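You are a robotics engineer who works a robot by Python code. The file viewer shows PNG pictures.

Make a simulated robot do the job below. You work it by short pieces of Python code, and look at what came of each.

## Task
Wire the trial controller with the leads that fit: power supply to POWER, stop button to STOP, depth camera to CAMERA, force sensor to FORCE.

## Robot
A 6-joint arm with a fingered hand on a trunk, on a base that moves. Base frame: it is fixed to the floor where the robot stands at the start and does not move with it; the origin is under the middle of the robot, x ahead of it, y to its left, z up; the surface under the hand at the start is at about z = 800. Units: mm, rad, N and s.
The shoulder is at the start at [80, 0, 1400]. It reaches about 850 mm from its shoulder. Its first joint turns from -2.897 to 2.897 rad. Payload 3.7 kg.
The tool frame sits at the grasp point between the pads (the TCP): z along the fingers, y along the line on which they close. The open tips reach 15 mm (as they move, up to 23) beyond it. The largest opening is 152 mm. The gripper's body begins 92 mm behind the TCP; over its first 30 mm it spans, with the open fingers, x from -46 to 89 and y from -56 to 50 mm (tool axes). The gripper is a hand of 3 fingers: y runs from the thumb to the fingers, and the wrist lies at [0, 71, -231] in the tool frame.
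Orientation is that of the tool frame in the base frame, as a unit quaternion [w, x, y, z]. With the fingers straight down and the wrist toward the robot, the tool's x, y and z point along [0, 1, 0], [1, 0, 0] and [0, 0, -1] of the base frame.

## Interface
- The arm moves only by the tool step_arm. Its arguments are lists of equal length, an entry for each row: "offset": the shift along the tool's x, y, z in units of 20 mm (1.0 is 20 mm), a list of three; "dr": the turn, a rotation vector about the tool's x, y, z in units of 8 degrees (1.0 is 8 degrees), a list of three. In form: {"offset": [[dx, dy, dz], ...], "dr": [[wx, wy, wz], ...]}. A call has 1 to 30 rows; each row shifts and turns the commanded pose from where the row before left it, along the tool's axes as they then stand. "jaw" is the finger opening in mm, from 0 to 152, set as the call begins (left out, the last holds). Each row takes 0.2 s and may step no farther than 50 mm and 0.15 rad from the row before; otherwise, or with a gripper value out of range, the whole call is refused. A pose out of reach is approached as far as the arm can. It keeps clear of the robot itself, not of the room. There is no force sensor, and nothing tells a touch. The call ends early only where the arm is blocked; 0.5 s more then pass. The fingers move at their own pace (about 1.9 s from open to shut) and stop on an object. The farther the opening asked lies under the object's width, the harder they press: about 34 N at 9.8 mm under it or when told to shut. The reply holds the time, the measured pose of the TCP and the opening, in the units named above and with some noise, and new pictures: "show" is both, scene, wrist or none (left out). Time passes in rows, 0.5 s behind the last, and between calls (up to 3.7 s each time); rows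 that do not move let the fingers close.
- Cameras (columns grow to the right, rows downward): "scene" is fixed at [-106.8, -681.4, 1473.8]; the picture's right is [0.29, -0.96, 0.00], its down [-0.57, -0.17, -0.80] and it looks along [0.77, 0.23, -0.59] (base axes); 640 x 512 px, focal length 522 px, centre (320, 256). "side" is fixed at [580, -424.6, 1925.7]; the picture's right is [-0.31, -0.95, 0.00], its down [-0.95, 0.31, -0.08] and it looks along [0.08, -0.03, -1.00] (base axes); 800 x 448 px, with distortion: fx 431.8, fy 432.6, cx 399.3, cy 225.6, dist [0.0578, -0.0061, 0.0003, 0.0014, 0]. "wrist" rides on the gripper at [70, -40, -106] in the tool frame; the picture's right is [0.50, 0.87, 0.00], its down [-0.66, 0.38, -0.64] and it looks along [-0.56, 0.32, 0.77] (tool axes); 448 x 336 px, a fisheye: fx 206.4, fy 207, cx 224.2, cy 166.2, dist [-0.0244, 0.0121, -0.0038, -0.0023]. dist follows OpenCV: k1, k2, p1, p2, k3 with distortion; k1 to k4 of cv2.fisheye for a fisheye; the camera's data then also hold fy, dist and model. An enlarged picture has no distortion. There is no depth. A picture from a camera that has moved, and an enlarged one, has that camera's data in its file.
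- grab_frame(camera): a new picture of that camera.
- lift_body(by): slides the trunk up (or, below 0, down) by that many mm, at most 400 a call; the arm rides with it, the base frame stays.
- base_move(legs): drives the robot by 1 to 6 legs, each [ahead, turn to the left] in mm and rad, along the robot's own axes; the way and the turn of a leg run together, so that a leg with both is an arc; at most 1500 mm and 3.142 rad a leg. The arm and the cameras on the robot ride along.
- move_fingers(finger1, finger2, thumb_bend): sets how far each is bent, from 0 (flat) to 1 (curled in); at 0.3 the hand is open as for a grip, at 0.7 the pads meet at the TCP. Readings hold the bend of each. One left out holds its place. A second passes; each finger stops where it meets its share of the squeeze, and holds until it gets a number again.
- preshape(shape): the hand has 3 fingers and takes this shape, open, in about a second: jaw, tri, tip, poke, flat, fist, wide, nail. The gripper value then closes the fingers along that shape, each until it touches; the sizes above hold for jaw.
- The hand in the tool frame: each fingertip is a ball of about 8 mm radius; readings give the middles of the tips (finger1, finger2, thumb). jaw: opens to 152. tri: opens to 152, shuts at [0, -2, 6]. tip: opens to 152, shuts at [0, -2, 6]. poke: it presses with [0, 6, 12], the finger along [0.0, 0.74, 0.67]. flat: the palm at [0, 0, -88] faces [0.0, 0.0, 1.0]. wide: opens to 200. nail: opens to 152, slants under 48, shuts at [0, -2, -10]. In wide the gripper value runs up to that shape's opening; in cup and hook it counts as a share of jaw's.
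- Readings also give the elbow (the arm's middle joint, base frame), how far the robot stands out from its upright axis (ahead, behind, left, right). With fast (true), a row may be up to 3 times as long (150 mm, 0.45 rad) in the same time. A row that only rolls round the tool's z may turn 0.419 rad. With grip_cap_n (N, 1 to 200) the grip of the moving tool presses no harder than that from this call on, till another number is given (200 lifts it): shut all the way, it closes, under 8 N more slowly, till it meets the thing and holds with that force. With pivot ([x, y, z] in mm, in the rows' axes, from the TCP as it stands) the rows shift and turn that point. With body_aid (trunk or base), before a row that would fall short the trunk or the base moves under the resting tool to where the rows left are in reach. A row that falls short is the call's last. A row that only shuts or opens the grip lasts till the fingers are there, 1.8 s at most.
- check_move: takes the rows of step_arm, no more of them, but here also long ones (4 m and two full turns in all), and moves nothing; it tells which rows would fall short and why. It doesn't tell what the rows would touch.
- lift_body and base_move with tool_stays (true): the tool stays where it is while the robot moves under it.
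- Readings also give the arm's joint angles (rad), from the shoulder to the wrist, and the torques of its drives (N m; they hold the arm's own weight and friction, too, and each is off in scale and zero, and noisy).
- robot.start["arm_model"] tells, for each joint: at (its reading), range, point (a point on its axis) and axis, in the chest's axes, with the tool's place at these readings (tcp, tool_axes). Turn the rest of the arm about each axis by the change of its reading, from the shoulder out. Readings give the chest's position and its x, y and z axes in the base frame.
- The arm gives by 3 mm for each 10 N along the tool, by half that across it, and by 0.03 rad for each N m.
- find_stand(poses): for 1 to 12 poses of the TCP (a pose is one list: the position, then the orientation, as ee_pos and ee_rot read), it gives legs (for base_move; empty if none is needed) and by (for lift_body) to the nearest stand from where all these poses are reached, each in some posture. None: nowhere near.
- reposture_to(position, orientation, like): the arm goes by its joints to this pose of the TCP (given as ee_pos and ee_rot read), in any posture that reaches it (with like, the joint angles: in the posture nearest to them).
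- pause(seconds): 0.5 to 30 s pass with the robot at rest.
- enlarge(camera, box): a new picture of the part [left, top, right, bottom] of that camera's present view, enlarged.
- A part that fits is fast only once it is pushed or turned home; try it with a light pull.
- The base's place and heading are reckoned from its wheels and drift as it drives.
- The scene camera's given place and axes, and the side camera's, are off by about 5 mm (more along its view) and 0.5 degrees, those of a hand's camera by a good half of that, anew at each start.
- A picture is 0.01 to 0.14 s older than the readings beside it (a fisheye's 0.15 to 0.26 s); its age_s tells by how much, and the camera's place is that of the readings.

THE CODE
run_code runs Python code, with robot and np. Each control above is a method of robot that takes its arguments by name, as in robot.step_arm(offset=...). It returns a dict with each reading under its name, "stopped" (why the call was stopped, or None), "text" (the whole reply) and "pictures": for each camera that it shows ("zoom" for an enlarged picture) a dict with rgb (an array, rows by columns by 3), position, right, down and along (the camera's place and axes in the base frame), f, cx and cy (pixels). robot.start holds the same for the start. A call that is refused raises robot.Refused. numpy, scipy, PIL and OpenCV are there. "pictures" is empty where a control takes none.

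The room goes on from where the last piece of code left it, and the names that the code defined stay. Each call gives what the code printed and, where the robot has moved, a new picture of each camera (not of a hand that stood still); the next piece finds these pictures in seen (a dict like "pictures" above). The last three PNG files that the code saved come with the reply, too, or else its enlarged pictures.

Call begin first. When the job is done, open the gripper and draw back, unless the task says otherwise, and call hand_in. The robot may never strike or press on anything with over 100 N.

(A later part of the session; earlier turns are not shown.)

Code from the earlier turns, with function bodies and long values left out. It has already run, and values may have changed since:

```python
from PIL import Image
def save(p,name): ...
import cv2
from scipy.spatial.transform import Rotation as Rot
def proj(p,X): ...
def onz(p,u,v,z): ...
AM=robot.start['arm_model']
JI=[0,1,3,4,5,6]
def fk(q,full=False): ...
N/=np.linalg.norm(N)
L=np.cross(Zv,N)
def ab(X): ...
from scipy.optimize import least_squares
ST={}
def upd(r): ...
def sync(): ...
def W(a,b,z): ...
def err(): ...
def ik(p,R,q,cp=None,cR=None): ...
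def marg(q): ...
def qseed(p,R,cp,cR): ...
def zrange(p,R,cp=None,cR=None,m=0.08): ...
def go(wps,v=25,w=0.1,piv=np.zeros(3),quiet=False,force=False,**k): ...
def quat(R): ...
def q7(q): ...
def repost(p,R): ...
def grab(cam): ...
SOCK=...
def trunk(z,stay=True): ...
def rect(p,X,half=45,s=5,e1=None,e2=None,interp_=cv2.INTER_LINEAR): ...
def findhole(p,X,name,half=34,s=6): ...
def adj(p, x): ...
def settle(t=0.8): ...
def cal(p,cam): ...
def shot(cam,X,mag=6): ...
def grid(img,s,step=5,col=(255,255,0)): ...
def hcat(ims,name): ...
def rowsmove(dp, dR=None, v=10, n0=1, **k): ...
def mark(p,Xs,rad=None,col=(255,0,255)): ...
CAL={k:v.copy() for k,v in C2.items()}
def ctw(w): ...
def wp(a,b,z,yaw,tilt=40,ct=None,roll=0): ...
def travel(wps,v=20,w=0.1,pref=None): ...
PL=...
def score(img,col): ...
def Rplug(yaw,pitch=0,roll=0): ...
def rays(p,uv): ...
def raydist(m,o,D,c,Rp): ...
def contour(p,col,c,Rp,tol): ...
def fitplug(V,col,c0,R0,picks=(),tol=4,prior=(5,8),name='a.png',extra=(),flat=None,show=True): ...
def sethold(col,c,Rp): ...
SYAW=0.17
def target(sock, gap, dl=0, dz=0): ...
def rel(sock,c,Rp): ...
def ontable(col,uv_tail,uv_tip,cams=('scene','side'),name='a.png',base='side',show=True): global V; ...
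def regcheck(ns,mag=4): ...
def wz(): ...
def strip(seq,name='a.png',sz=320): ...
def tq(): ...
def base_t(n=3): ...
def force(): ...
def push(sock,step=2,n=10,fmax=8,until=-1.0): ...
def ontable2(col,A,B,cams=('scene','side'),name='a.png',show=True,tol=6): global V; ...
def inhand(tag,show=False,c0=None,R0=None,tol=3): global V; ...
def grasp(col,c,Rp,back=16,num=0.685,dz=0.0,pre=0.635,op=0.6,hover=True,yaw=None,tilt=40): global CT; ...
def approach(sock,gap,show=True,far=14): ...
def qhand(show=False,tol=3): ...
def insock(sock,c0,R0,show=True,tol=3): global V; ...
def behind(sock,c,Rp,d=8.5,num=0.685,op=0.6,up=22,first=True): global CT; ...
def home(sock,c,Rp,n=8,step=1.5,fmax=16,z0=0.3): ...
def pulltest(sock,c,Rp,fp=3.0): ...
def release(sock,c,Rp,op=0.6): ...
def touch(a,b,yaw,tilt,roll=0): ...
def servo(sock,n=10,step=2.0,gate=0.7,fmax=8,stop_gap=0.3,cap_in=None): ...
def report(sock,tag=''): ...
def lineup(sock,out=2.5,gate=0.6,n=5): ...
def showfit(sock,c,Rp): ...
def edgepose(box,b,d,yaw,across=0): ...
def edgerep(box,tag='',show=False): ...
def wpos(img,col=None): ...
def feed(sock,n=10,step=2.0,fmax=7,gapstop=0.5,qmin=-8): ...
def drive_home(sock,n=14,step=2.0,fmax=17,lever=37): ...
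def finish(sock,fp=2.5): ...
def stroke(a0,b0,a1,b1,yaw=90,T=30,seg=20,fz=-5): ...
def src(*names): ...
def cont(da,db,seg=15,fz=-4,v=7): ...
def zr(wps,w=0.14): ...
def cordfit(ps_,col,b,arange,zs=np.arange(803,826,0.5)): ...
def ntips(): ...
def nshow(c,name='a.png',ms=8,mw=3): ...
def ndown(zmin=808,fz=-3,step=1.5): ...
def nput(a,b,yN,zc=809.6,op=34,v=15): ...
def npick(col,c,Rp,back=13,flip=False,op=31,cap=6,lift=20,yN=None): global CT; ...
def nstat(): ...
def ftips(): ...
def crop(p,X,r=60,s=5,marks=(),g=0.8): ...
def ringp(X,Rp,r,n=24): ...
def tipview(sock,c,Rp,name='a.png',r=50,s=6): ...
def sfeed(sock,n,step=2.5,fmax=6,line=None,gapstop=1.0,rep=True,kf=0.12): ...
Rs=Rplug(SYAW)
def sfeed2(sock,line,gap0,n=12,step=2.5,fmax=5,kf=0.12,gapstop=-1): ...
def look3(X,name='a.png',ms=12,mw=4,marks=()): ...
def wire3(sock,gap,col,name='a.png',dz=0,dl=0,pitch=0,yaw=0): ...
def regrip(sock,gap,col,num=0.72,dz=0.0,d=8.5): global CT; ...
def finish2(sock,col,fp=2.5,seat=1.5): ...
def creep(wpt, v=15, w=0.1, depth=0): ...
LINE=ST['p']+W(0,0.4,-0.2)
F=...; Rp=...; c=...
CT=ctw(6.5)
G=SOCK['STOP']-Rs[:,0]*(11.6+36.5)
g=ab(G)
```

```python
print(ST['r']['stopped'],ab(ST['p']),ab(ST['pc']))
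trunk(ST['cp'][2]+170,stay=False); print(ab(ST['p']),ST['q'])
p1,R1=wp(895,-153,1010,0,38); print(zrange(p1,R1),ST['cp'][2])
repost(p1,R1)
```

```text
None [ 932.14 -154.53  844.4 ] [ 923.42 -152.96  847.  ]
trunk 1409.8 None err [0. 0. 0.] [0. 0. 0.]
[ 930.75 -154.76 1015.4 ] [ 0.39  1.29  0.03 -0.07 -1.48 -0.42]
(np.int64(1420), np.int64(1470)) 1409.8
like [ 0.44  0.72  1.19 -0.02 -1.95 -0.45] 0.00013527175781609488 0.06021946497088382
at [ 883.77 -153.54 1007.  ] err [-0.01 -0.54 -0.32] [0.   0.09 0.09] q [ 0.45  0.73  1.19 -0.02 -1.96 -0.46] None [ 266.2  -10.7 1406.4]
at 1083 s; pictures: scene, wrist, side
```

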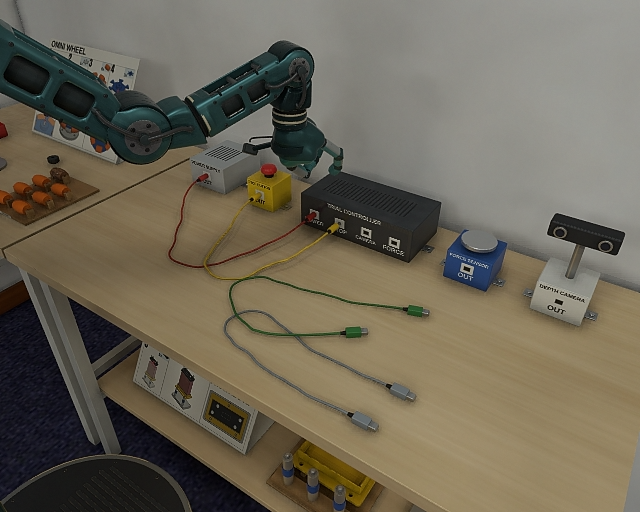

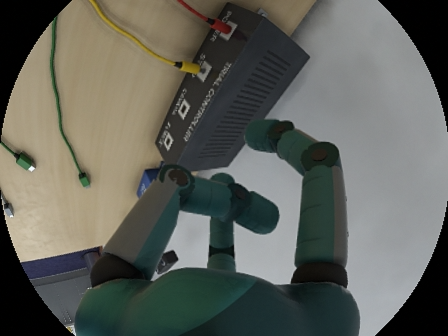

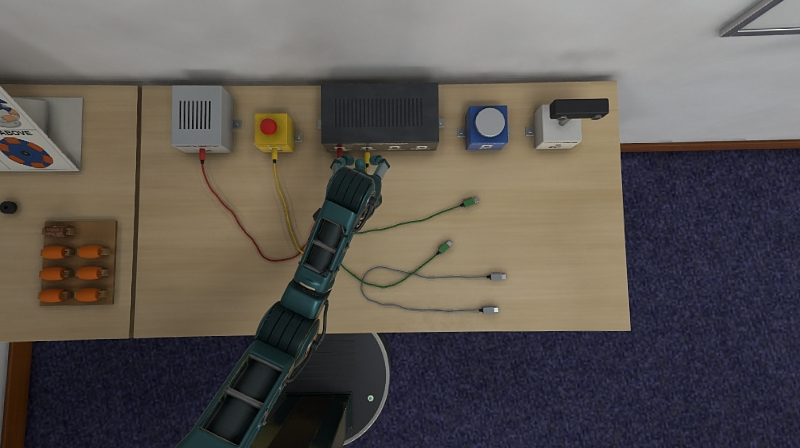

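```python
trunk(1285,stay=False); print(ab(ST['p']),ST['q'],zrange(*wp(940,-153,844,0,40),m=0.05))
go([wp(g[0]-3,g[1],g[2]+22,SYAW,40)],v=10,piv=CT); 
c,Rp=insock('STOP',SOCK['STOP']-Rs[:,0]*11.6,Rs,show=False); gap=-rel('STOP',c,Rp)[0][0]
go([wp(g[0]-1,g[1],g[2]+1,SYAW,40)],v=6,piv=CT); settle(0.5)
LINE=regrip('STOP',gap,'yellow',dz=1.0)
c,Rp=insock('STOP',c,Rp,show=False); sethold('yellow',c,Rp)
c,Rp=drive_home('STOP',n=14,step=2.0,fmax=15); print(ST['q'])
```

```text
trunk 1285.0 None err [0. 0. 0.] [0. 0. 0.]
[ 883.27 -152.96  886.2 ] [ 0.45  0.73  1.19 -0.02 -1.96 -0.46] (np.int64(1190), np.int64(1330))
at [ 909.61 -152.98  863.5 ] err [-0.76  0.06  1.25] [0.11 0.04 0.03] q [ 0.43  0.77  1.    0.   -1.77 -0.44] chest z 1284.9
in STOP [-11.8    0.24  -0.35] [17.68 -0.29  0.55] [-1.03  1.74  0.02] n [129, 153, 153]
at [ 913.2  -151.73  841.8 ] err [0.83 1.31 0.55] [ 0.08 -0.07 -0.08] q [ 0.43  0.78  0.9   0.   -1.68 -0.43] chest z 1284.9
fine 3 [-1.45 -0.31  1.05] [ 0.08 -0.07 -0.08] q [ 0.43  0.78  0.9   0.   -1.68 -0.44]
[[7.8, 5.1, 6.3], [-8.6, 4.7, 5.6]] [ 0.5   0.19 -2.3 ]
in STOP [-11.96  -0.04  -0.06] [17.47 -0.47  1.95] [-0.84  3.91  0.01] n [52, 156, 0]
hold [ 0.19 37.67 30.96] [0.1  3.84 0.76]
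h0 face [-12.   -0.7   2.9] tip [16.9 -1.7  9.1] ang [-2.  12.   0.3] F [ 3.3  0.2 -1.3] grip [-41.   -1.6   3.5] sep 16.4 n 207
h1 face [-12.1  -0.9   3.5] tip [16.7 -1.7 10.1] ang [-1.5 13.   0.2] F [ 3.8 -0.3  0.6] grip [-39.5  -2.5   3.1] sep 16.4 n 209
h2 face [-11.1  -1.    4.1] tip [17.7 -1.6 10.5] ang [-1.2 12.4  0.2] F [6.3 0.2 1.3] grip [-38.8  -1.3   3.2] sep 16.4 n 206
h3 face [-10.5  -0.8   1. ] tip [18.9 -1.2  3.5] ang [-0.8  5.   0.2] F [ 7.4 -0.4  2.8] grip [-38.5  -0.5  -0.2] sep 16.4 n 208
h4 face [-10.1  -0.7   0.9] tip [19.4 -1.   2.8] ang [-0.7  3.6  0.1] F [8.8 0.3 2.7] grip [-38.5  -1.9   1.2] sep 16.9 n 206
h5 face [-9.7 -0.5  0.6] tip [19.8 -0.6  1.5] ang [-0.3  1.9  0.1] F [11.5 -0.2  2.2] grip [-38.6  -1.2   1.6] sep 15.5 n 205
h6 face [-5.6 -0.3  0.4] tip [23.9 -0.6  0.9] ang [-0.5  1.1  0. ] F [7.7 0.1 4.2] grip [-38.5  -1.6   0.9] sep 15.5 n 203
h7 face [-5.4 -0.3  0.2] tip [24.1 -0.1  0.3] ang [0.3 0.2 0.1] F [ 9.2 -0.7  4.5] grip [-38.4  -1.3   0.3] sep 15.5 n 204
h8 face [-4.6 -0.3  0.3] tip [24.9 -0.4  0.5] ang [-0.1  0.4  0. ] F [11.6 -0.9  4.7] grip [-37.7  -0.9   0.9] sep 15.5 n 203
h9 face [-2.6 -0.3  0.3] tip [26.9 -0.6  0.6] ang [-0.5  0.7  0.1] F [12.2 -0.6  4.1] grip [-37.9  -1.2   1.6] sep 15.5 n 201
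h10 face [-0.7 -0.3  0.6] tip [28.8 -0.5  0.8] ang [-0.3  0.4  0.1] F [11.5  0.3  4.5] grip [-38.1   0.2   1.6] sep 15.5 n 198
h11 face [ 0.5 -0.5  0.1] tip [30.  -0.6  0. ] ang [-0.1 -0.2  0.1] F [12.8 -0.3  3.7] grip [-37.    0.2   0. ] sep 15.5 n 201
[ 0.41  0.89  0.7   0.   -1.6  -0.42]
at 1101 s; pictures: scene, wrist, side, a.png
```

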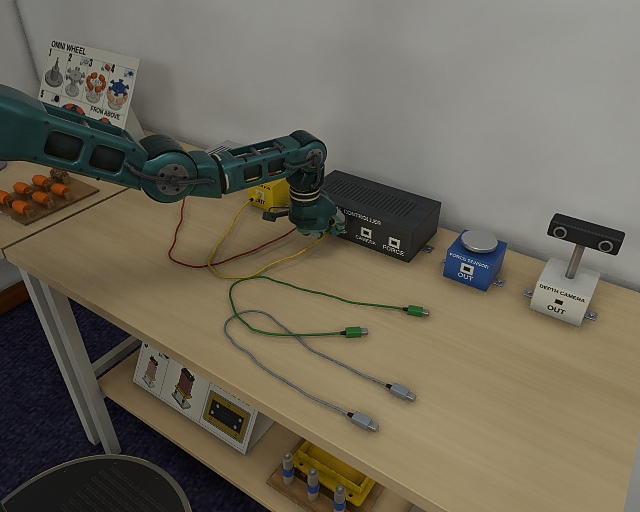

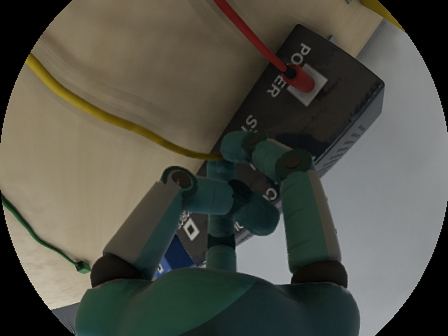

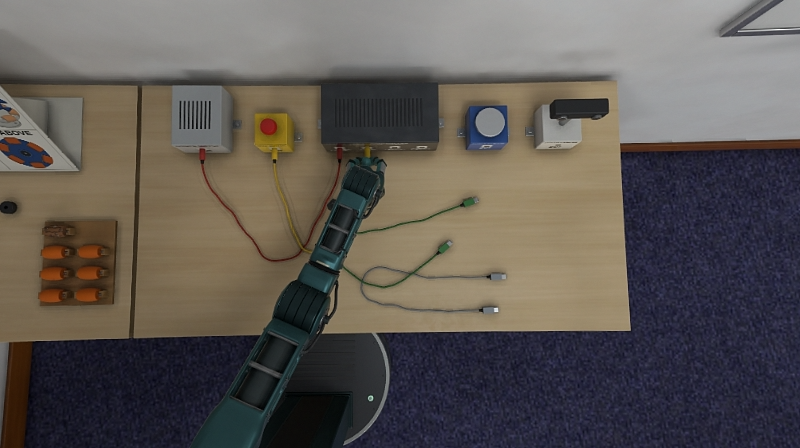

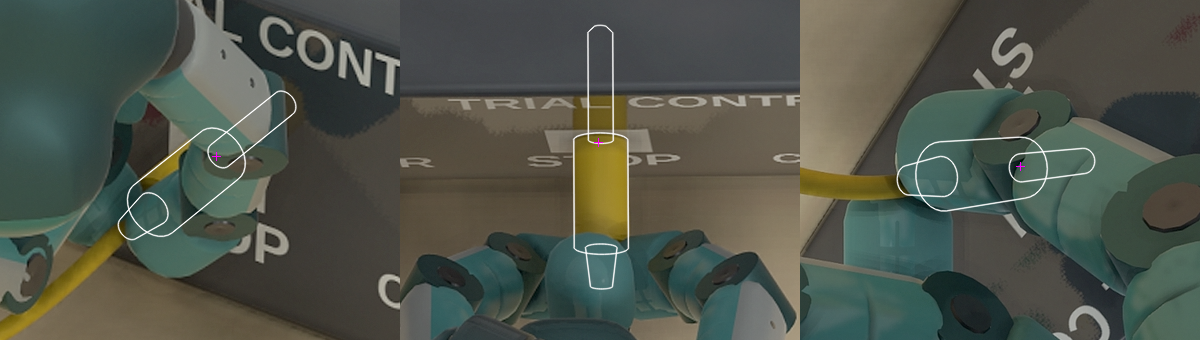

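```python
c,Rp=finish2('STOP','yellow',seat=2.0)
c,Rp=insock('STOP',SOCK['STOP'].copy(),Rs,show=False)
```

```text
seat [15.  -0.3  4.1] [[8.0, 5.8, 4.8], [-7.5, 5.1, 5.2]]
pull 6 [-4.7  0.1 -0.3] [[7.5, 5.4, 5.6], [-9.3, 5.0, 6.0]]
in STOP [ 0.29 -0.11  0.57] [29.78  0.3   1.01] [ 0.8   0.85 -0.01] n [130, 155, 113]
at 1110 s; pictures: scene, wrist, side, b.png, a.png
```

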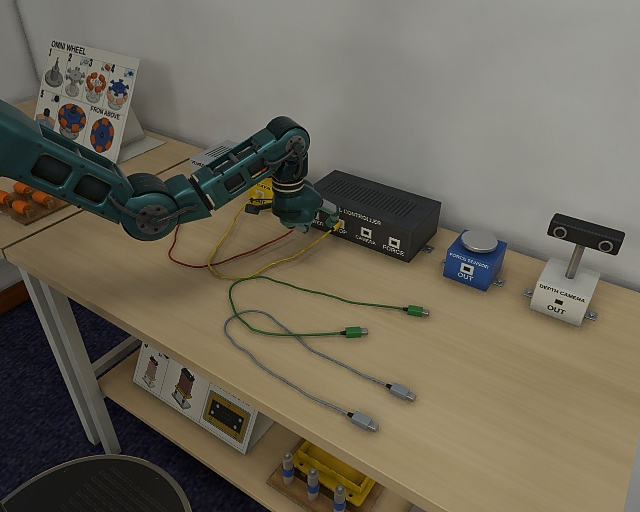

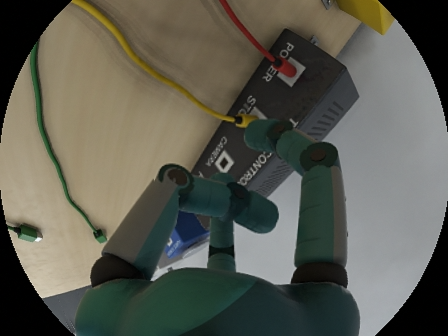

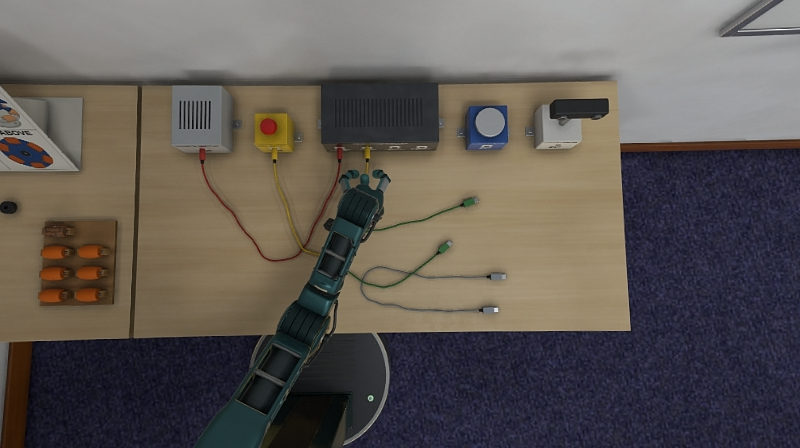

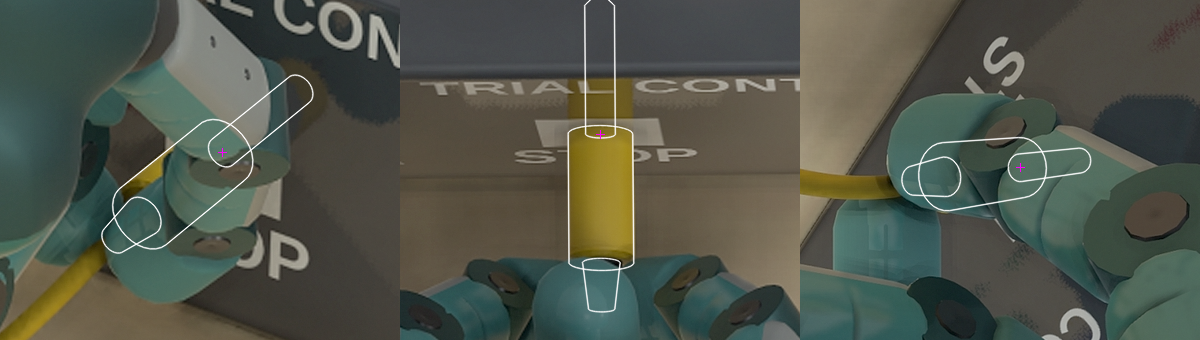

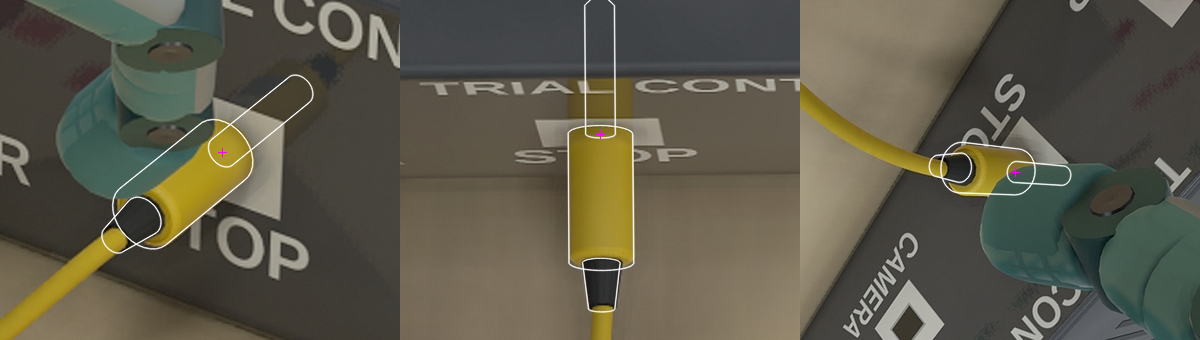

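```python
CT=ctw(13.8)
creep(wp(860,-153,900,0,40)); creep(wp(740,-100,930,0,40),v=25)
ps=cal(grab('side'),'side')
PP={n:onz(ps,*uv,811) for n,uv in dict(G1=(471,202),G2=(446,246),Gr1=(497,276),Gr2=(490,310)).items()}
rows=[]
for cam in('scene','side'):
    ims=[]
    for n,X in PP.items():
        p=shot(cam,X,12); u,v=proj(p,X); im=Image.fromarray(np.clip(255*(p['rgb']/255.)**0.75,0,255).astype(np.uint8)).crop((int(u-200),int(v-160),int(u+200),int(v+160))); ims.append(np.array(im)); print(cam,n,ab(X).round(0))
    rows.append(np.hstack(ims))
save(np.vstack(rows),'a.png')
ims=[]
for n in('CAM','FORCE','FS','DC'):
    p=shot('scene',SOCK[n],12); img,back=rect(p,SOCK[n],20,10); ims.append(np.array(grid(np.clip(255*(img/255.)**0.7,0,255).astype(np.uint8),10,step=1)))
save(np.hstack(ims),'b.png')
```

```text
trunk 1337.4 None err [-0.15  0.48  0.5 ] [-0.09  0.06 -0.03]
at [ 845.81 -153.96  895.8 ] err [-1.45 -0.96  0.22] [ 0.1  -0.22  0.1 ] q [ 0.49  0.56  1.33  0.   -1.89 -0.49] chest z 1337.4
trunk 1442.7 None err [ 0.5  -0.26 -0.2 ] [-0.09  0.06 -0.03]
at [728.01 -98.97 927.6 ] err [0.75 1.03 2.02] [-0.21  0.32  0.01] q [ 0.51  0.14  1.72 -0.01 -1.86 -0.52] chest z 1442.7
scene G1 [ 835. -421.  811.]
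scene G2 [ 722. -353.  811.]
scene Gr1 [ 644. -482.  811.]
scene Gr2 [ 559. -461.  811.]
side G1 [ 835. -421.  811.]
side G2 [ 722. -353.  811.]
side Gr1 [ 644. -482.  811.]
side Gr2 [ 559. -461.  811.]
at 1117 s; pictures: scene, wrist, side, a.png, b.png
```

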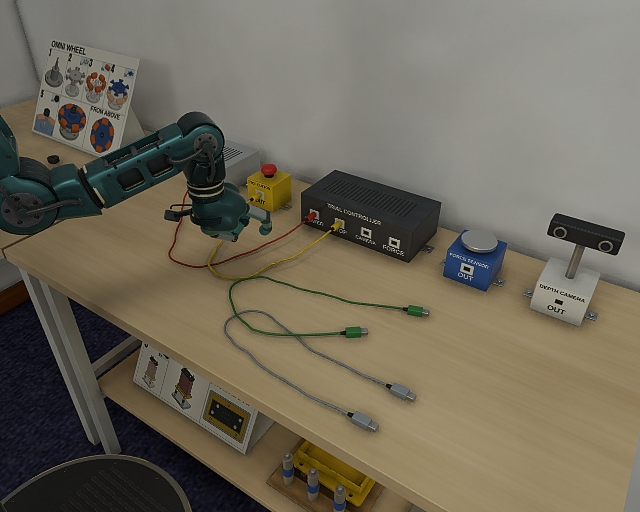

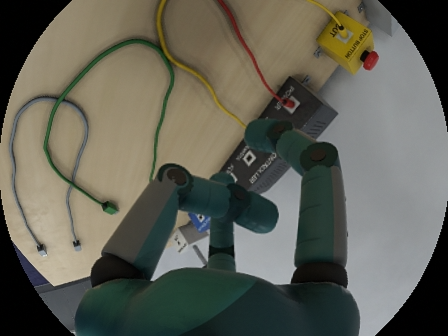

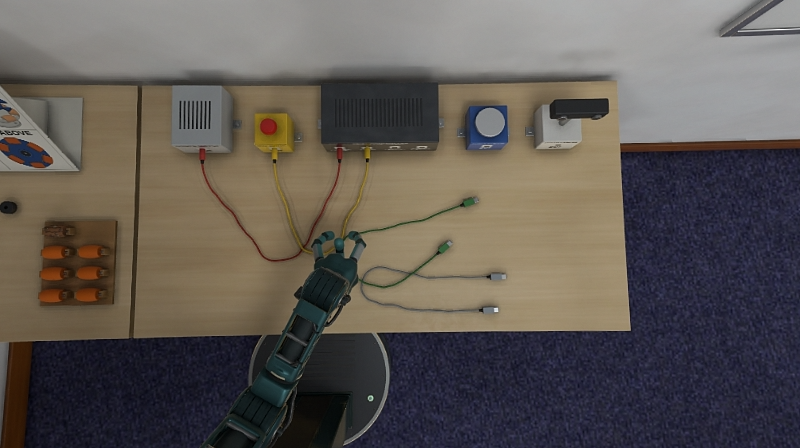

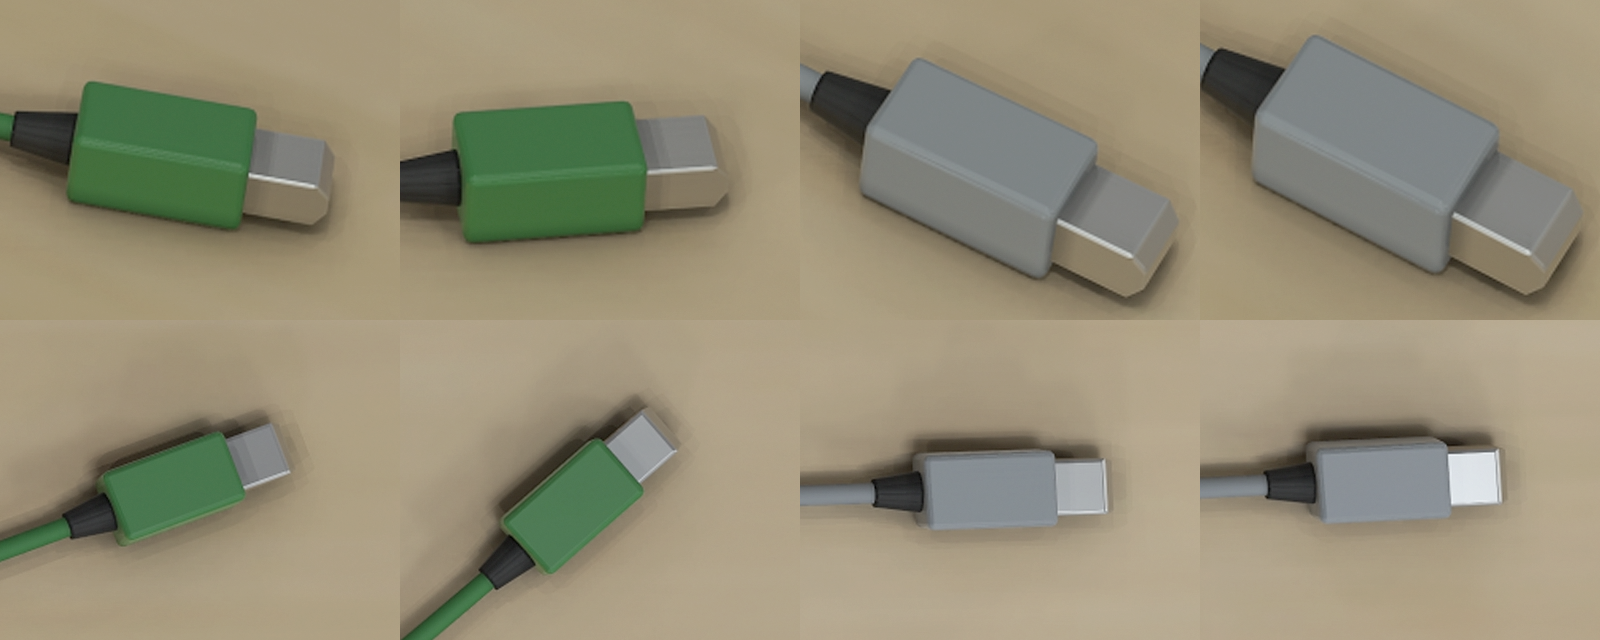

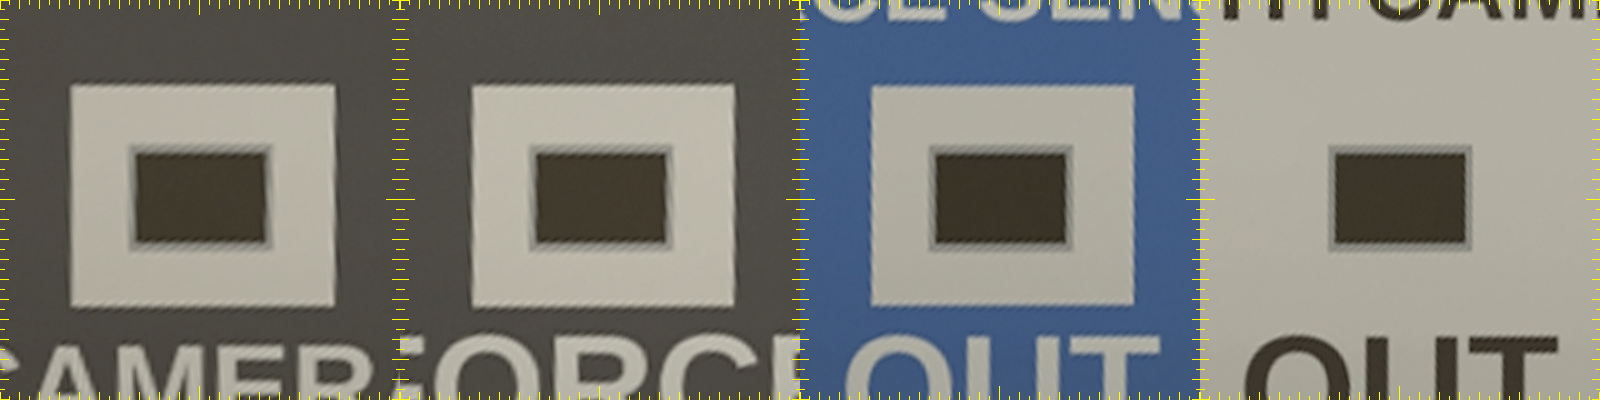

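```python
yw0=dict(G1=-70,G2=-47,Gr1=-90,Gr2=-89)
VV={n:{cam:shot(cam,X,12) for cam in('scene','side')} for n,X in PP.items()}
def fitdims(col,V_,c0,yaw,m0):
    m=dict(m0); x=np.r_[ab(c0)[:2],yaw,m['len'],m['w'],m['h'],802.9+m['h']/2]
    for tl in(5,2,1):
        m.update(len=x[3],w=x[4],h=x[5]); PL['tmp']=m; PL[col]=m; c=W(x[0],x[1],x[6]); Rp=Rplug(x[2])
        DS={k:rays(p,contour(p,col,c,Rp,tl)) for k,p in V_.items()}
        def res(x):
            mm=dict(m); mm.update(len=x[3],w=x[4],h=x[5]); c=W(x[0],x[1],x[6]); Rp=Rplug(x[2])
            return np.concatenate([raydist(mm,V_[k]['position'],DS[k],c,Rp)+0.1 for k in DS])
        x=least_squares(res,x,loss='cauchy',f_scale=0.15*tl,diff_step=None,jac=lambda x:np.array([(res(x+0.03*e)-res(x-0.03*e))/0.06 for e in np.eye(7)]).T).x
    print(col,x.round(2)); return x
m0=dict(PL['green']); m0.update(len=28,w=16.5,h=14,rr=1.2)
FD={}
for n in('G1','G2'):
    f=Rplug(yw0[n])[:,0]; FD[n]=fitdims('green',VV[n],PP[n]+f*9,yw0[n],m0)
for n in('Gr1','Gr2'):
    for cam in('scene','side'):
        p=VV[n][cam]; u,v=proj(p,PP[n]); print(n,cam,p['rgb'][int(v)-5:int(v)+5,int(u)-15:int(u)-5].reshape(-1,3).mean(0),p['rgb'][20:40,20:40].reshape(-1,3).mean(0))
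hcat([((score(VV[n][cam]['rgb'],'grey')>0)*255).astype(np.uint8)[60:420,100:600] for n in('Gr1','Gr2') for cam in('scene','side')],'a.png')
```

```text
green [ 838.69 -427.47  -70.35   27.77   15.28   13.98  809.85]
green [ 725.1  -357.92  -49.42   27.18   15.38   13.93  809.7 ]
Gr1 scene [ 99.94 106.6  107.97] [148.78 132.54  99.31]
Gr1 side [109.21 116.85 122.8 ] [158.27 142.08 113.7 ]
Gr2 scene [100.64 107.88 110.01] [145.41 129.06  96.41]
Gr2 side [113.49 120.91 126.85] [162.28 147.17 120.76]
at 1117 s; pictures: a.png
```

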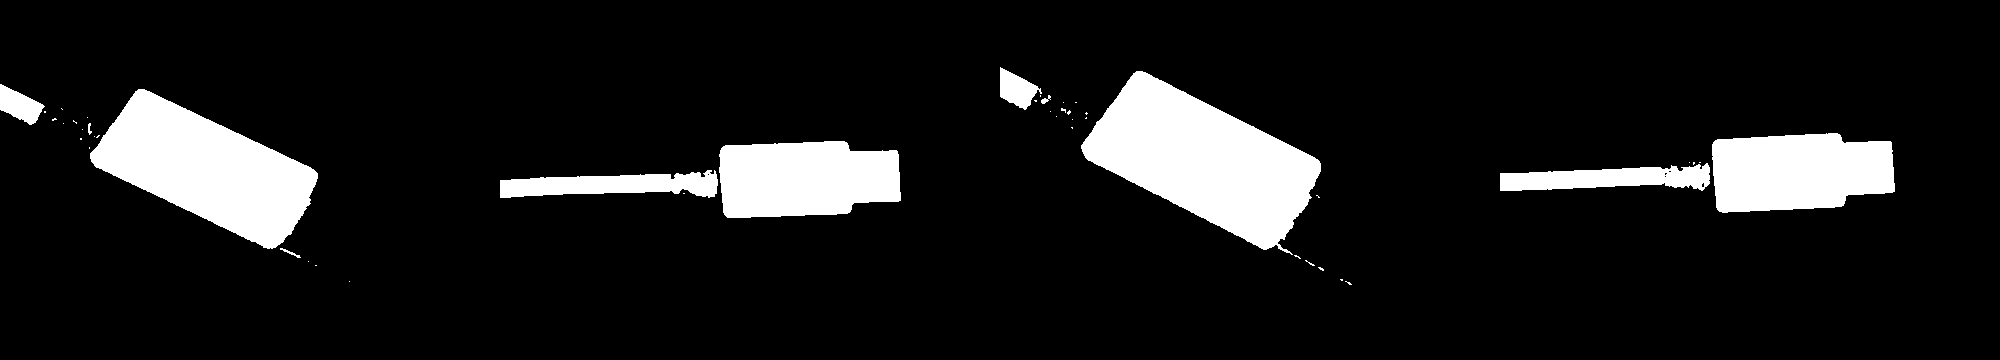

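```python
for col in('green','grey'): PL[col]=dict(kind='box',len=27.8,w=15.5,h=14.0,rr=1.2,pin=12.0,pw=11.8,ph=7.8)
_score0=score
def score(img,col):
    if col!='grey': return _score0(img,col)
    f=cv2.GaussianBlur(img.astype(np.float32),(0,0),1.0); r,g,b=f[...,0],f[...,1],f[...,2]; s=r+g+b+12
    return np.minimum(np.minimum((g-r)/s-GT[0],GT[1]-(g-r)/s),np.minimum((b-r)/s-0.002,(s-GT[2])/3000))
GT=[0.008,0.06,130]
PZ={};rows=[]
for n in PP:
    col='green' if n[1].isdigit() else 'grey'; R0=Rplug(yw0[n]); c0=PP[n]+R0[:,0]*8; c0[2]=809.9
    PZ[n]=fitplug(VV[n],col,c0,R0,tol=6,prior=(6,15),flat=809.9,name='t.png'); rows.append(np.array(Image.open('t.png')))
save(np.vstack([np.hstack(rows[:2]),np.hstack(rows[2:])]),'a.png')
```

```text
green face [ 838.63 -427.5   809.94] tip [ 842.6  -438.83  810.05] yaw/pitch/roll [-70.68   0.51   0.45] sd [0.11 0.07 0.15 0.49 0.56 0.41]
green face [ 725.11 -357.95  809.76] tip [ 732.9  -367.08  809.82] yaw/pitch/roll [-49.53   0.28  -0.51] sd [0.11 0.11 0.17 0.56 0.56 0.43]
grey face [ 642.13 -494.07  809.86] tip [ 642.39 -506.07  809.86] yaw/pitch/roll [-88.76   0.02  -1.76] sd [0.14 0.13 0.22 0.7  0.64 0.49]
grey face [ 557.9  -472.61  810.97] tip [ 558.39 -484.6   810.83] yaw/pitch/roll [-87.63  -0.68   0.05] sd [0.16 0.13 0.24 0.72 0.91 0.5 ]
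at 1117 s; pictures: t.png, a.png
```

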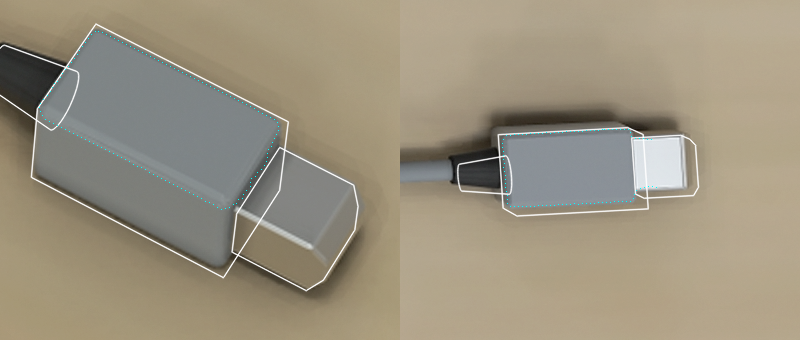

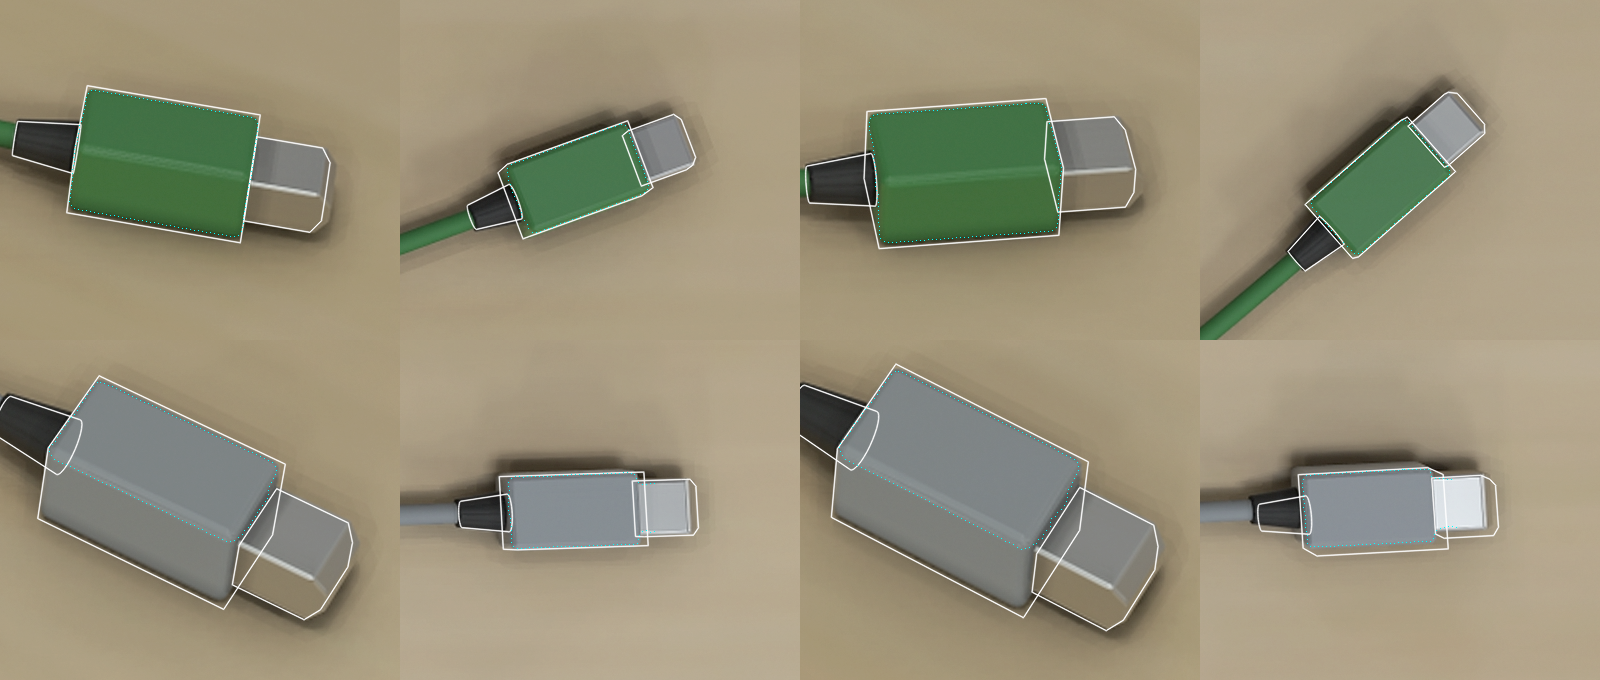

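```python
x,y,h=ST['r']['robot x, y, heading']; print(ab(np.array([x,y,0])),h,ST['r']['stands out'])
hd=float(np.arctan2(N[1],N[0]))
r=upd(robot.base_move(legs=[[-60,0],[0,float(hd-np.pi/2-h)],[490,0],[0,float(np.pi/2)]])); sync()
x,y,h=r['robot x, y, heading']; print(r['stopped'],ab(np.array([x,y,0])),h,hd,ab(ST['p']))
```

```text
[258.17  71.17   0.  ] -0.312 [499.0, 268.0, 304.0, 304.0]
None [ 172.55 -425.21    0.  ] -0.371 -0.30783620893031133 [ 631.75 -620.97  927.3 ]
at 1128 s; pictures: scene, wrist, side
```

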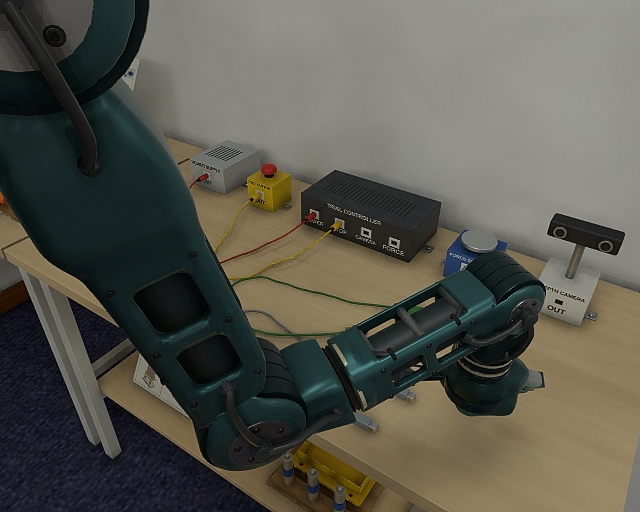

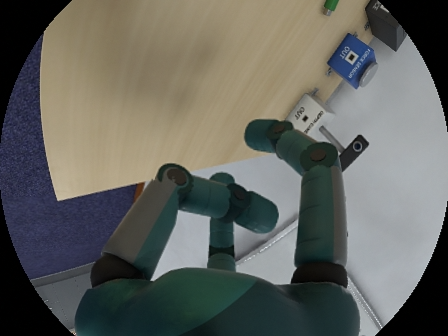

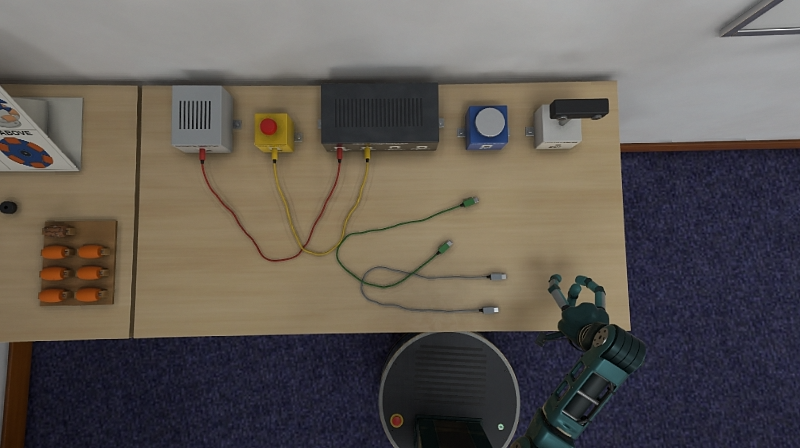

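```python
ODO=dict(R=np.eye(3),t=np.zeros(3))   # world = R*odo + t
def upd(r):
    q=r['ee_rot']; ST['r']=r; Ro,to=ODO['R'],ODO['t']
    ST['p']=Ro@np.array(r['ee_pos'],float)+to; ST['R']=Ro@Rot.from_quat([q[1],q[2],q[3],q[0]]).as_matrix()
    ST['q']=np.array(r['joint angles'])[JI]; ST['cp']=Ro@np.array(r['chest position'],float)+to; ST['cR']=Ro@np.array(r['chest axes'],float).T
    return r
def xf(q,Ro,to):
    q=dict(q); q['position']=Ro@np.array(q['position'],float)+to
    for k in('right','down','along'): q[k]=Ro@np.array(q[k],float)
    return q
def cal(p,cam):
    q=adj(p,CAL[cam])
    if cam=='wrist': q['odo']=dict(q); q=xf(q,ODO['R'],ODO['t'])
    q['cam']=cam; q['raw']=p; return q
def repost(p,R):
    q,e=ik(p,R,qseed(p,R,ST['cp'],ST['cR'])); print('like',q,e,marg(q)); assert e<0.5 and marg(q)>0
    Ro,to=ODO['R'],ODO['t']
    r=upd(robot.reposture_to(position=(Ro.T@(p-to)).tolist(),orientation=quat(Ro.T@R),like=q7(q))); ST['pc']=p.copy();ST['Rc']=R.copy()
    print('at',ab(ST['p']),'err',*err(),'q',ST['q'],r['stopped'],ST['cp']); return r
def basepos():
    x,y,h=ST['r']['robot x, y, heading']; P=ODO['R']@np.array([x,y,0.])+ODO['t']; f=ODO['R']@np.array([np.cos(h),np.sin(h),0]); return ab(P)[:2].round(1),np.degrees(np.arctan2(f@L,f@N)).round(2)
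def register(obs,full=False):
    C0=W(900,-430,843)
    def unp(x):
        Ro=Rot.from_rotvec(np.radians(W(x[4],x[5],x[2]))).as_matrix(); return Ro,C0-Ro@C0+W(x[0],x[1],x[3])
    def res(x):
        Ro,to=unp(x); r=[]
        for p,X,uv in obs:
            q=xf(p['odo'],Ro,to); r+=list((proj(q,X)-uv)*np.linalg.norm(X-q['position'])/q['f']/0.5)
        return np.r_[r,x[3]/(1.0 if full else 0.01),x[4:]/(0.05 if full else 0.001)]
    s=least_squares(res,np.zeros(6),loss='soft_l1'); sd=np.sqrt(np.diag(np.linalg.inv(s.jac.T@s.jac)))
    ODO['R'],ODO['t']=unp(s.x); upd(ST['r']); sync(); print('odo',s.x.round(2),'sd',sd.round(2),'res mm',(np.linalg.norm(s.fun[:-3].reshape(-1,2),axis=1)*0.5).round(1),'base',basepos())
pw=cal(grab('wrist'),'wrist'); print(proj(pw,SOCK['FS']),proj(pw,SOCK['DC']))
register([(pw,SOCK['FS'],np.array([353,58.5])),(pw,SOCK['DC'],np.array([306,119.5]))])
o=regcheck(['FS','DC'],mag=6)
ps=shot('side',ST['p'],4); save(np.array(mark(ps,ntips())),'a.png')
```

```text
[352.38  52.98] [305.56 115.5 ]
odo [-22.79   3.69   2.16  -0.     0.     0.  ] sd [10.04 10.89  4.41  0.01  0.    0.  ] res mm [1.7 3.1] base (array([ 150.1, -449. ]), np.float64(-1.46))
FS 0.94 0.02 [-0.    1.37 -2.57]
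DC 0.96 0.02 [ 0.   -2.17 -0.29]
at 1128 s; pictures: a.png
```

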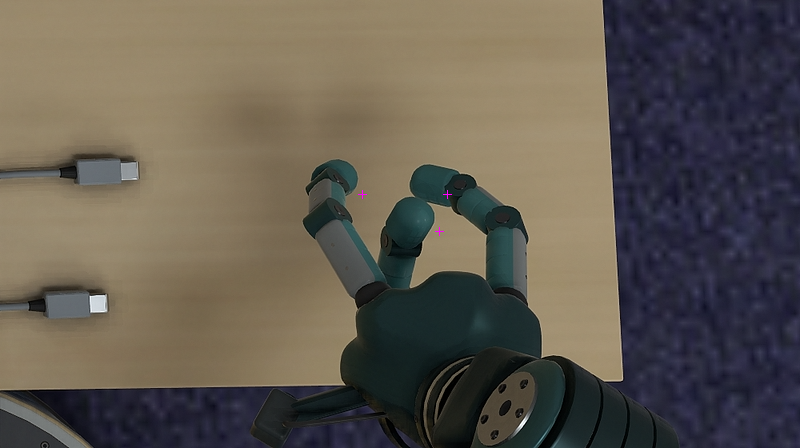

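```python
def holes(ns,mag=5,half=26,smin=0.85):
    out=[]
    for n in ns:
        base=cal(grab('wrist'),'wrist'); u,v=proj(base,SOCK[n]); d_=(SOCK[n]-base['position'])@base['along']
        if d_<0 or not(15<u<433 and 15<v<321) or np.hypot(u-224,v-166)>205: print(n,'out',end='; '); continue
        p=shot('wrist',SOCK[n],mag); h=findhole(p,SOCK[n],n,half); ok=h['sc']>smin and h['rs']<0.08
        print(n,round(h['sc'],2),round(h['rs'],2),ab(h['X']-SOCK[n])[1:].round(1),'ok' if ok else 'bad',end='; ')
        if ok: out.append((p,SOCK[n],h['uv']))
    print(); return out
OB=holes(['FS','DC','FORCE'])
register(OB)
travel([wp(700,-430,920,0,40)],v=30); settle(0.6); OB+=holes(['CAM','FORCE','FS','DC'],half=40)
register(OB)
travel([wp(720,-330,920,-25,40)],v=30); settle(0.6); OB+=holes(['CAM','FORCE','FS','DC'],half=34)
register(OB)
ps=shot('side',ST['p'],4); save(np.array(mark(ps,ntips())),'a.png')
```

```text
FS 0.94 0.02 [ 1.3 -2.5] ok; DC 0.96 0.02 [-2.1 -0.3] ok; FORCE out; 
odo [-14.07   6.03   0.9   -0.     0.     0.  ] sd [1.55 1.23 0.65 0.01 0.   0.  ] res mm [0.3 1.6] base (array([ 158.5, -430.6]), np.float64(-2.72))
Traceback (most recent call last):
  File "code32", line 15, in travel
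    sync(); ok=zpath(wps,v,w)
               ~~~~~^^^^^^^^^
  File "code32", line 10, in zpath
    q,e=ik(pp,RR,q,cp)
        ~~^^^^^^^^^^^^
  File "code14", line 6, in ik
    pp,RR,pts,axs=fk(q,True)
                  ~~^^^^^^^^
  File "code10", line 19, in fk
    pts.append(R@PP[i]+t);axs.append(R@AX[i])
                 ~~^^^
KeyError: 0
at 1128 s; pictures: 2768_zoom.png, 2771_zoom.png
```

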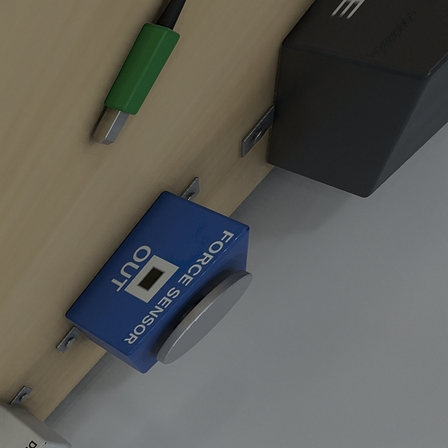

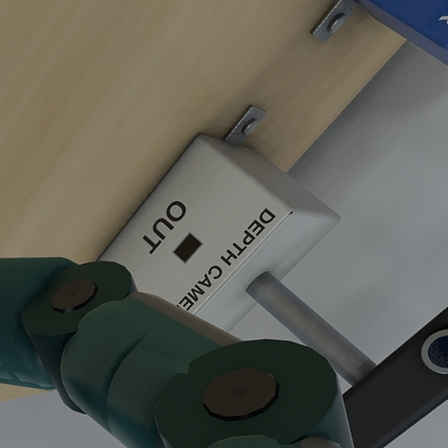

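```python
PP=np.array(AM['point'])[JI]
pp,RR=fk(ST['q']); print(ab(ST['cR']@pp+ST['cp']-ST['p']))
creep(wp(700,-430,920,0,40),v=30); settle(0.6); OB+=holes(['CAM','FORCE','FS','DC'],half=40)
register(OB)
creep(wp(720,-330,920,-25,40),v=30); settle(0.6); OB+=holes(['CAM','FORCE','FS','DC'],half=34)
register(OB)
ps=shot('side',ST['p'],4); save(np.array(mark(ps,ntips())),'a.png')
```

```text
[-0.26 -0.7   0.49]
at [ 687.64 -431.84  913.2 ] err [ 0.38 -1.84 -2.38] [-0.09  0.03 -0.02] q [-0.06  0.17  1.62 -0.   -1.79  0.01] chest z 1442.6998171274456
CAM 0.94 0.03 [ 0.8 -2. ] ok; FORCE 0.95 0.02 [-1.  -1.9] ok; FS 0.45 0.45 [-19.4 -10.4] bad; DC 0.53 30.58 [  4.5 -22.1] bad; 
odo [-11.91   8.79  -0.14  -0.     0.     0.  ] sd [0.63 0.56 0.23 0.01 0.   0.  ] res mm [2.5 0.5 0.1 1.2] base (array([ 160.7, -414.7]), np.float64(-3.87))
at [ 708.13 -324.36  916.5 ] err [-0.32  0.26  0.92] [0.2  0.27 0.31] q [-0.41  0.33  1.41  0.   -1.74  0.77] chest z 1442.699908883615
CAM 0.95 0.03 [-1.4 -1.9] ok; FORCE 0.96 0.02 [-2.1 -1.9] ok; FS 0.87 0.25 [-4.1 -2.1] bad; DC 0.96 0.02 [-7. -2.] ok; 
odo [-8.1   9.59 -0.01 -0.   -0.    0.  ] sd [0.62 0.34 0.18 0.01 0.   0.  ] res mm [4.4 2.9 1.8 1.2 1.3 0.7 0.2] base (array([ 164.4, -415.5]), np.float64(-3.74))
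at 1133 s; pictures: scene, wrist, side, a.png
```

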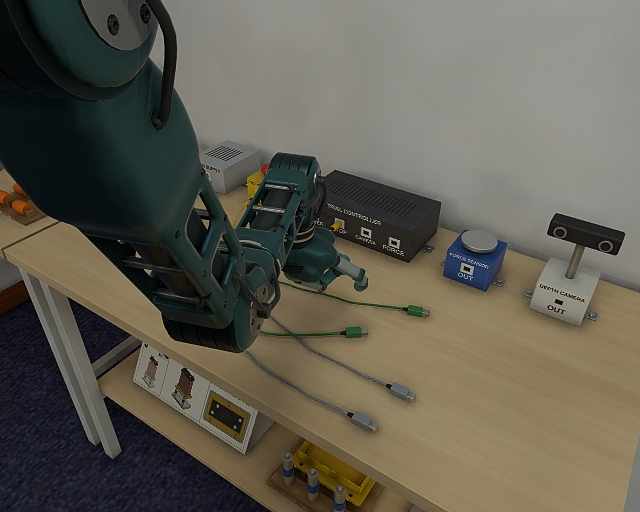

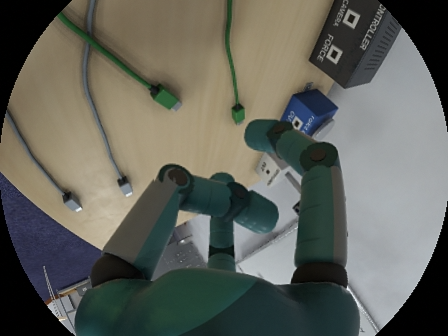

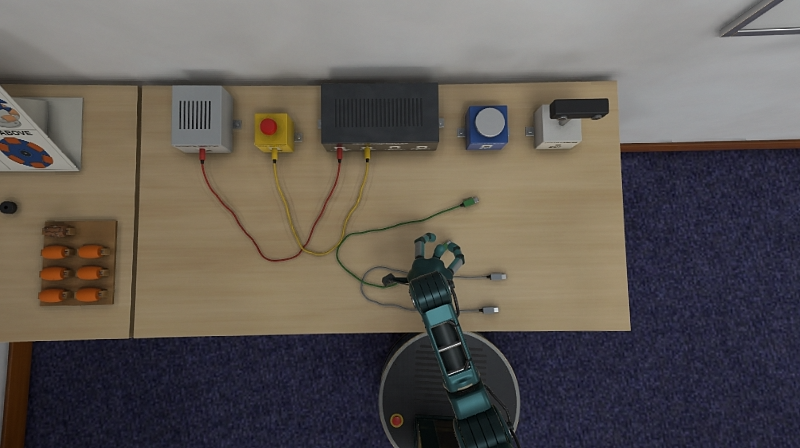

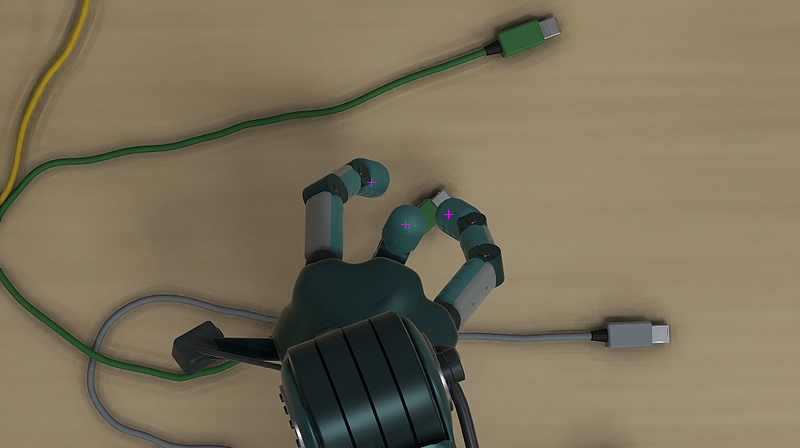

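```python
r=upd(robot.base_move(legs=[[88,0]])); sync(); print(r['stopped'],basepos(),ab(ST['p']))
settle(0.6); OB=holes(['CAM','FORCE','FS','DC'],half=30); register(OB,True)
for w_ in [(850,-330,880,5,40),(850,-500,880,5,40),(860,-560,880,-35,40),(850,-380,880,-35,40),(850,-230,880,-30,40)]:
    creep(wp(*w_),v=30); settle(0.7); OB+=holes(['CAM','FORCE','FS','DC'],half=26)
register(OB,True)
```

```text
None (array([ 250.8, -420.7]), np.float64(-3.8)) [ 800.18 -328.91  916.5 ]
CAM out; FORCE 0.95 0.02 [-1.   1.9] ok; FS 0.45 0.66 [15.1  5.8] bad; DC 0.7 0.43 [-4.3  2.3] bad; 
code144:31: RuntimeWarning: invalid value encountered in sqrt
  s=least_squares(res,np.zeros(6),loss='soft_l1'); sd=np.sqrt(np.diag(np.linalg.inv(s.jac.T@s.jac)))
odo [ 0.25  4.55  5.17  0.    0.   -0.  ] sd [ nan  nan  nan 1.   0.05 0.05] res mm [0.] base (array([ 261.7, -483.7]), np.float64(1.38))
at [ 837.75 -331.01  875.  ] err [ 0.44  0.1  -0.58] [-0.04  0.06  0.05] q [-0.32  0.4   1.14  0.   -1.54  0.25] chest z 1442.2000000039077
CAM 0.93 0.02 [ 1.5 -2.8] ok; FORCE 0.88 0.25 [-0.  -0.4] bad; FS 0.39 1.31 [-16.5   8.2] bad; DC 0.32 2.8 [-5.  -5.8] bad; 
at [ 838.88 -501.61  873.7 ] err [ 1.57 -0.5  -1.88] [0.05 0.   0.08] q [ 0.1   0.32  1.26  0.   -1.58 -0.16] chest z 1442.2000000039077
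CAM out; FORCE out; FS 0.91 0.03 [2.9 4.8] ok; DC 0.44 0.98 [8.5 7.9] bad; 
at [ 848.73 -553.67  877.6 ] err [-0.84 -0.97  2.02] [-0.05 -0.   -0.19] q [ 0.07  0.41  1.12  0.   -1.54  0.58] chest z 1442.2000000039077
CAM out; FORCE out; FS out; DC 0.42 2.14 [9.3 6.4] bad; 
at [ 839.13 -372.74  875.3 ] err [-0.43 -0.04 -0.28] [ 0.02 -0.08 -0.16] q [-0.35  0.5   0.97  0.   -1.47  0.99] chest z 1442.2000000039077
CAM out; FORCE out; FS 0.57 0.39 [14.   6.6] bad; DC 0.42 0.99 [-3.1 14.3] bad; 
trunk 1391.7000000039077 None err [0.11 0.26 0.2 ] [-0.14  0.17 -0.08]
at [ 839.79 -221.34  876.  ] err [0.82 2.29 0.42] [-0.24 -0.23 -0.08] q [-0.61  0.77  0.64 -0.   -1.41  1.16] chest z 1391.7000000039077
CAM 0.96 0.02 [-4.9 -3.7] ok; FORCE 0.33 0.91 [-15.8  -2.8] bad; FS 0.48 0.59 [-17.7  -3.6] bad; DC 0.54 0.43 [-14.   -7.2] bad; 
odo [-10.52  11.19  -0.08  -0.22  -0.01   0.  ] sd [1.25 0.63 0.34 0.4  0.05 0.05] res mm [0.6 0.1 0.8 0.1] base (array([ 248.2, -418.5]), np.float64(-3.87))
at 1149 s; pictures: scene, wrist, side, 2866_zoom.png, 2869_zoom.png, 2872_zoom.png
```

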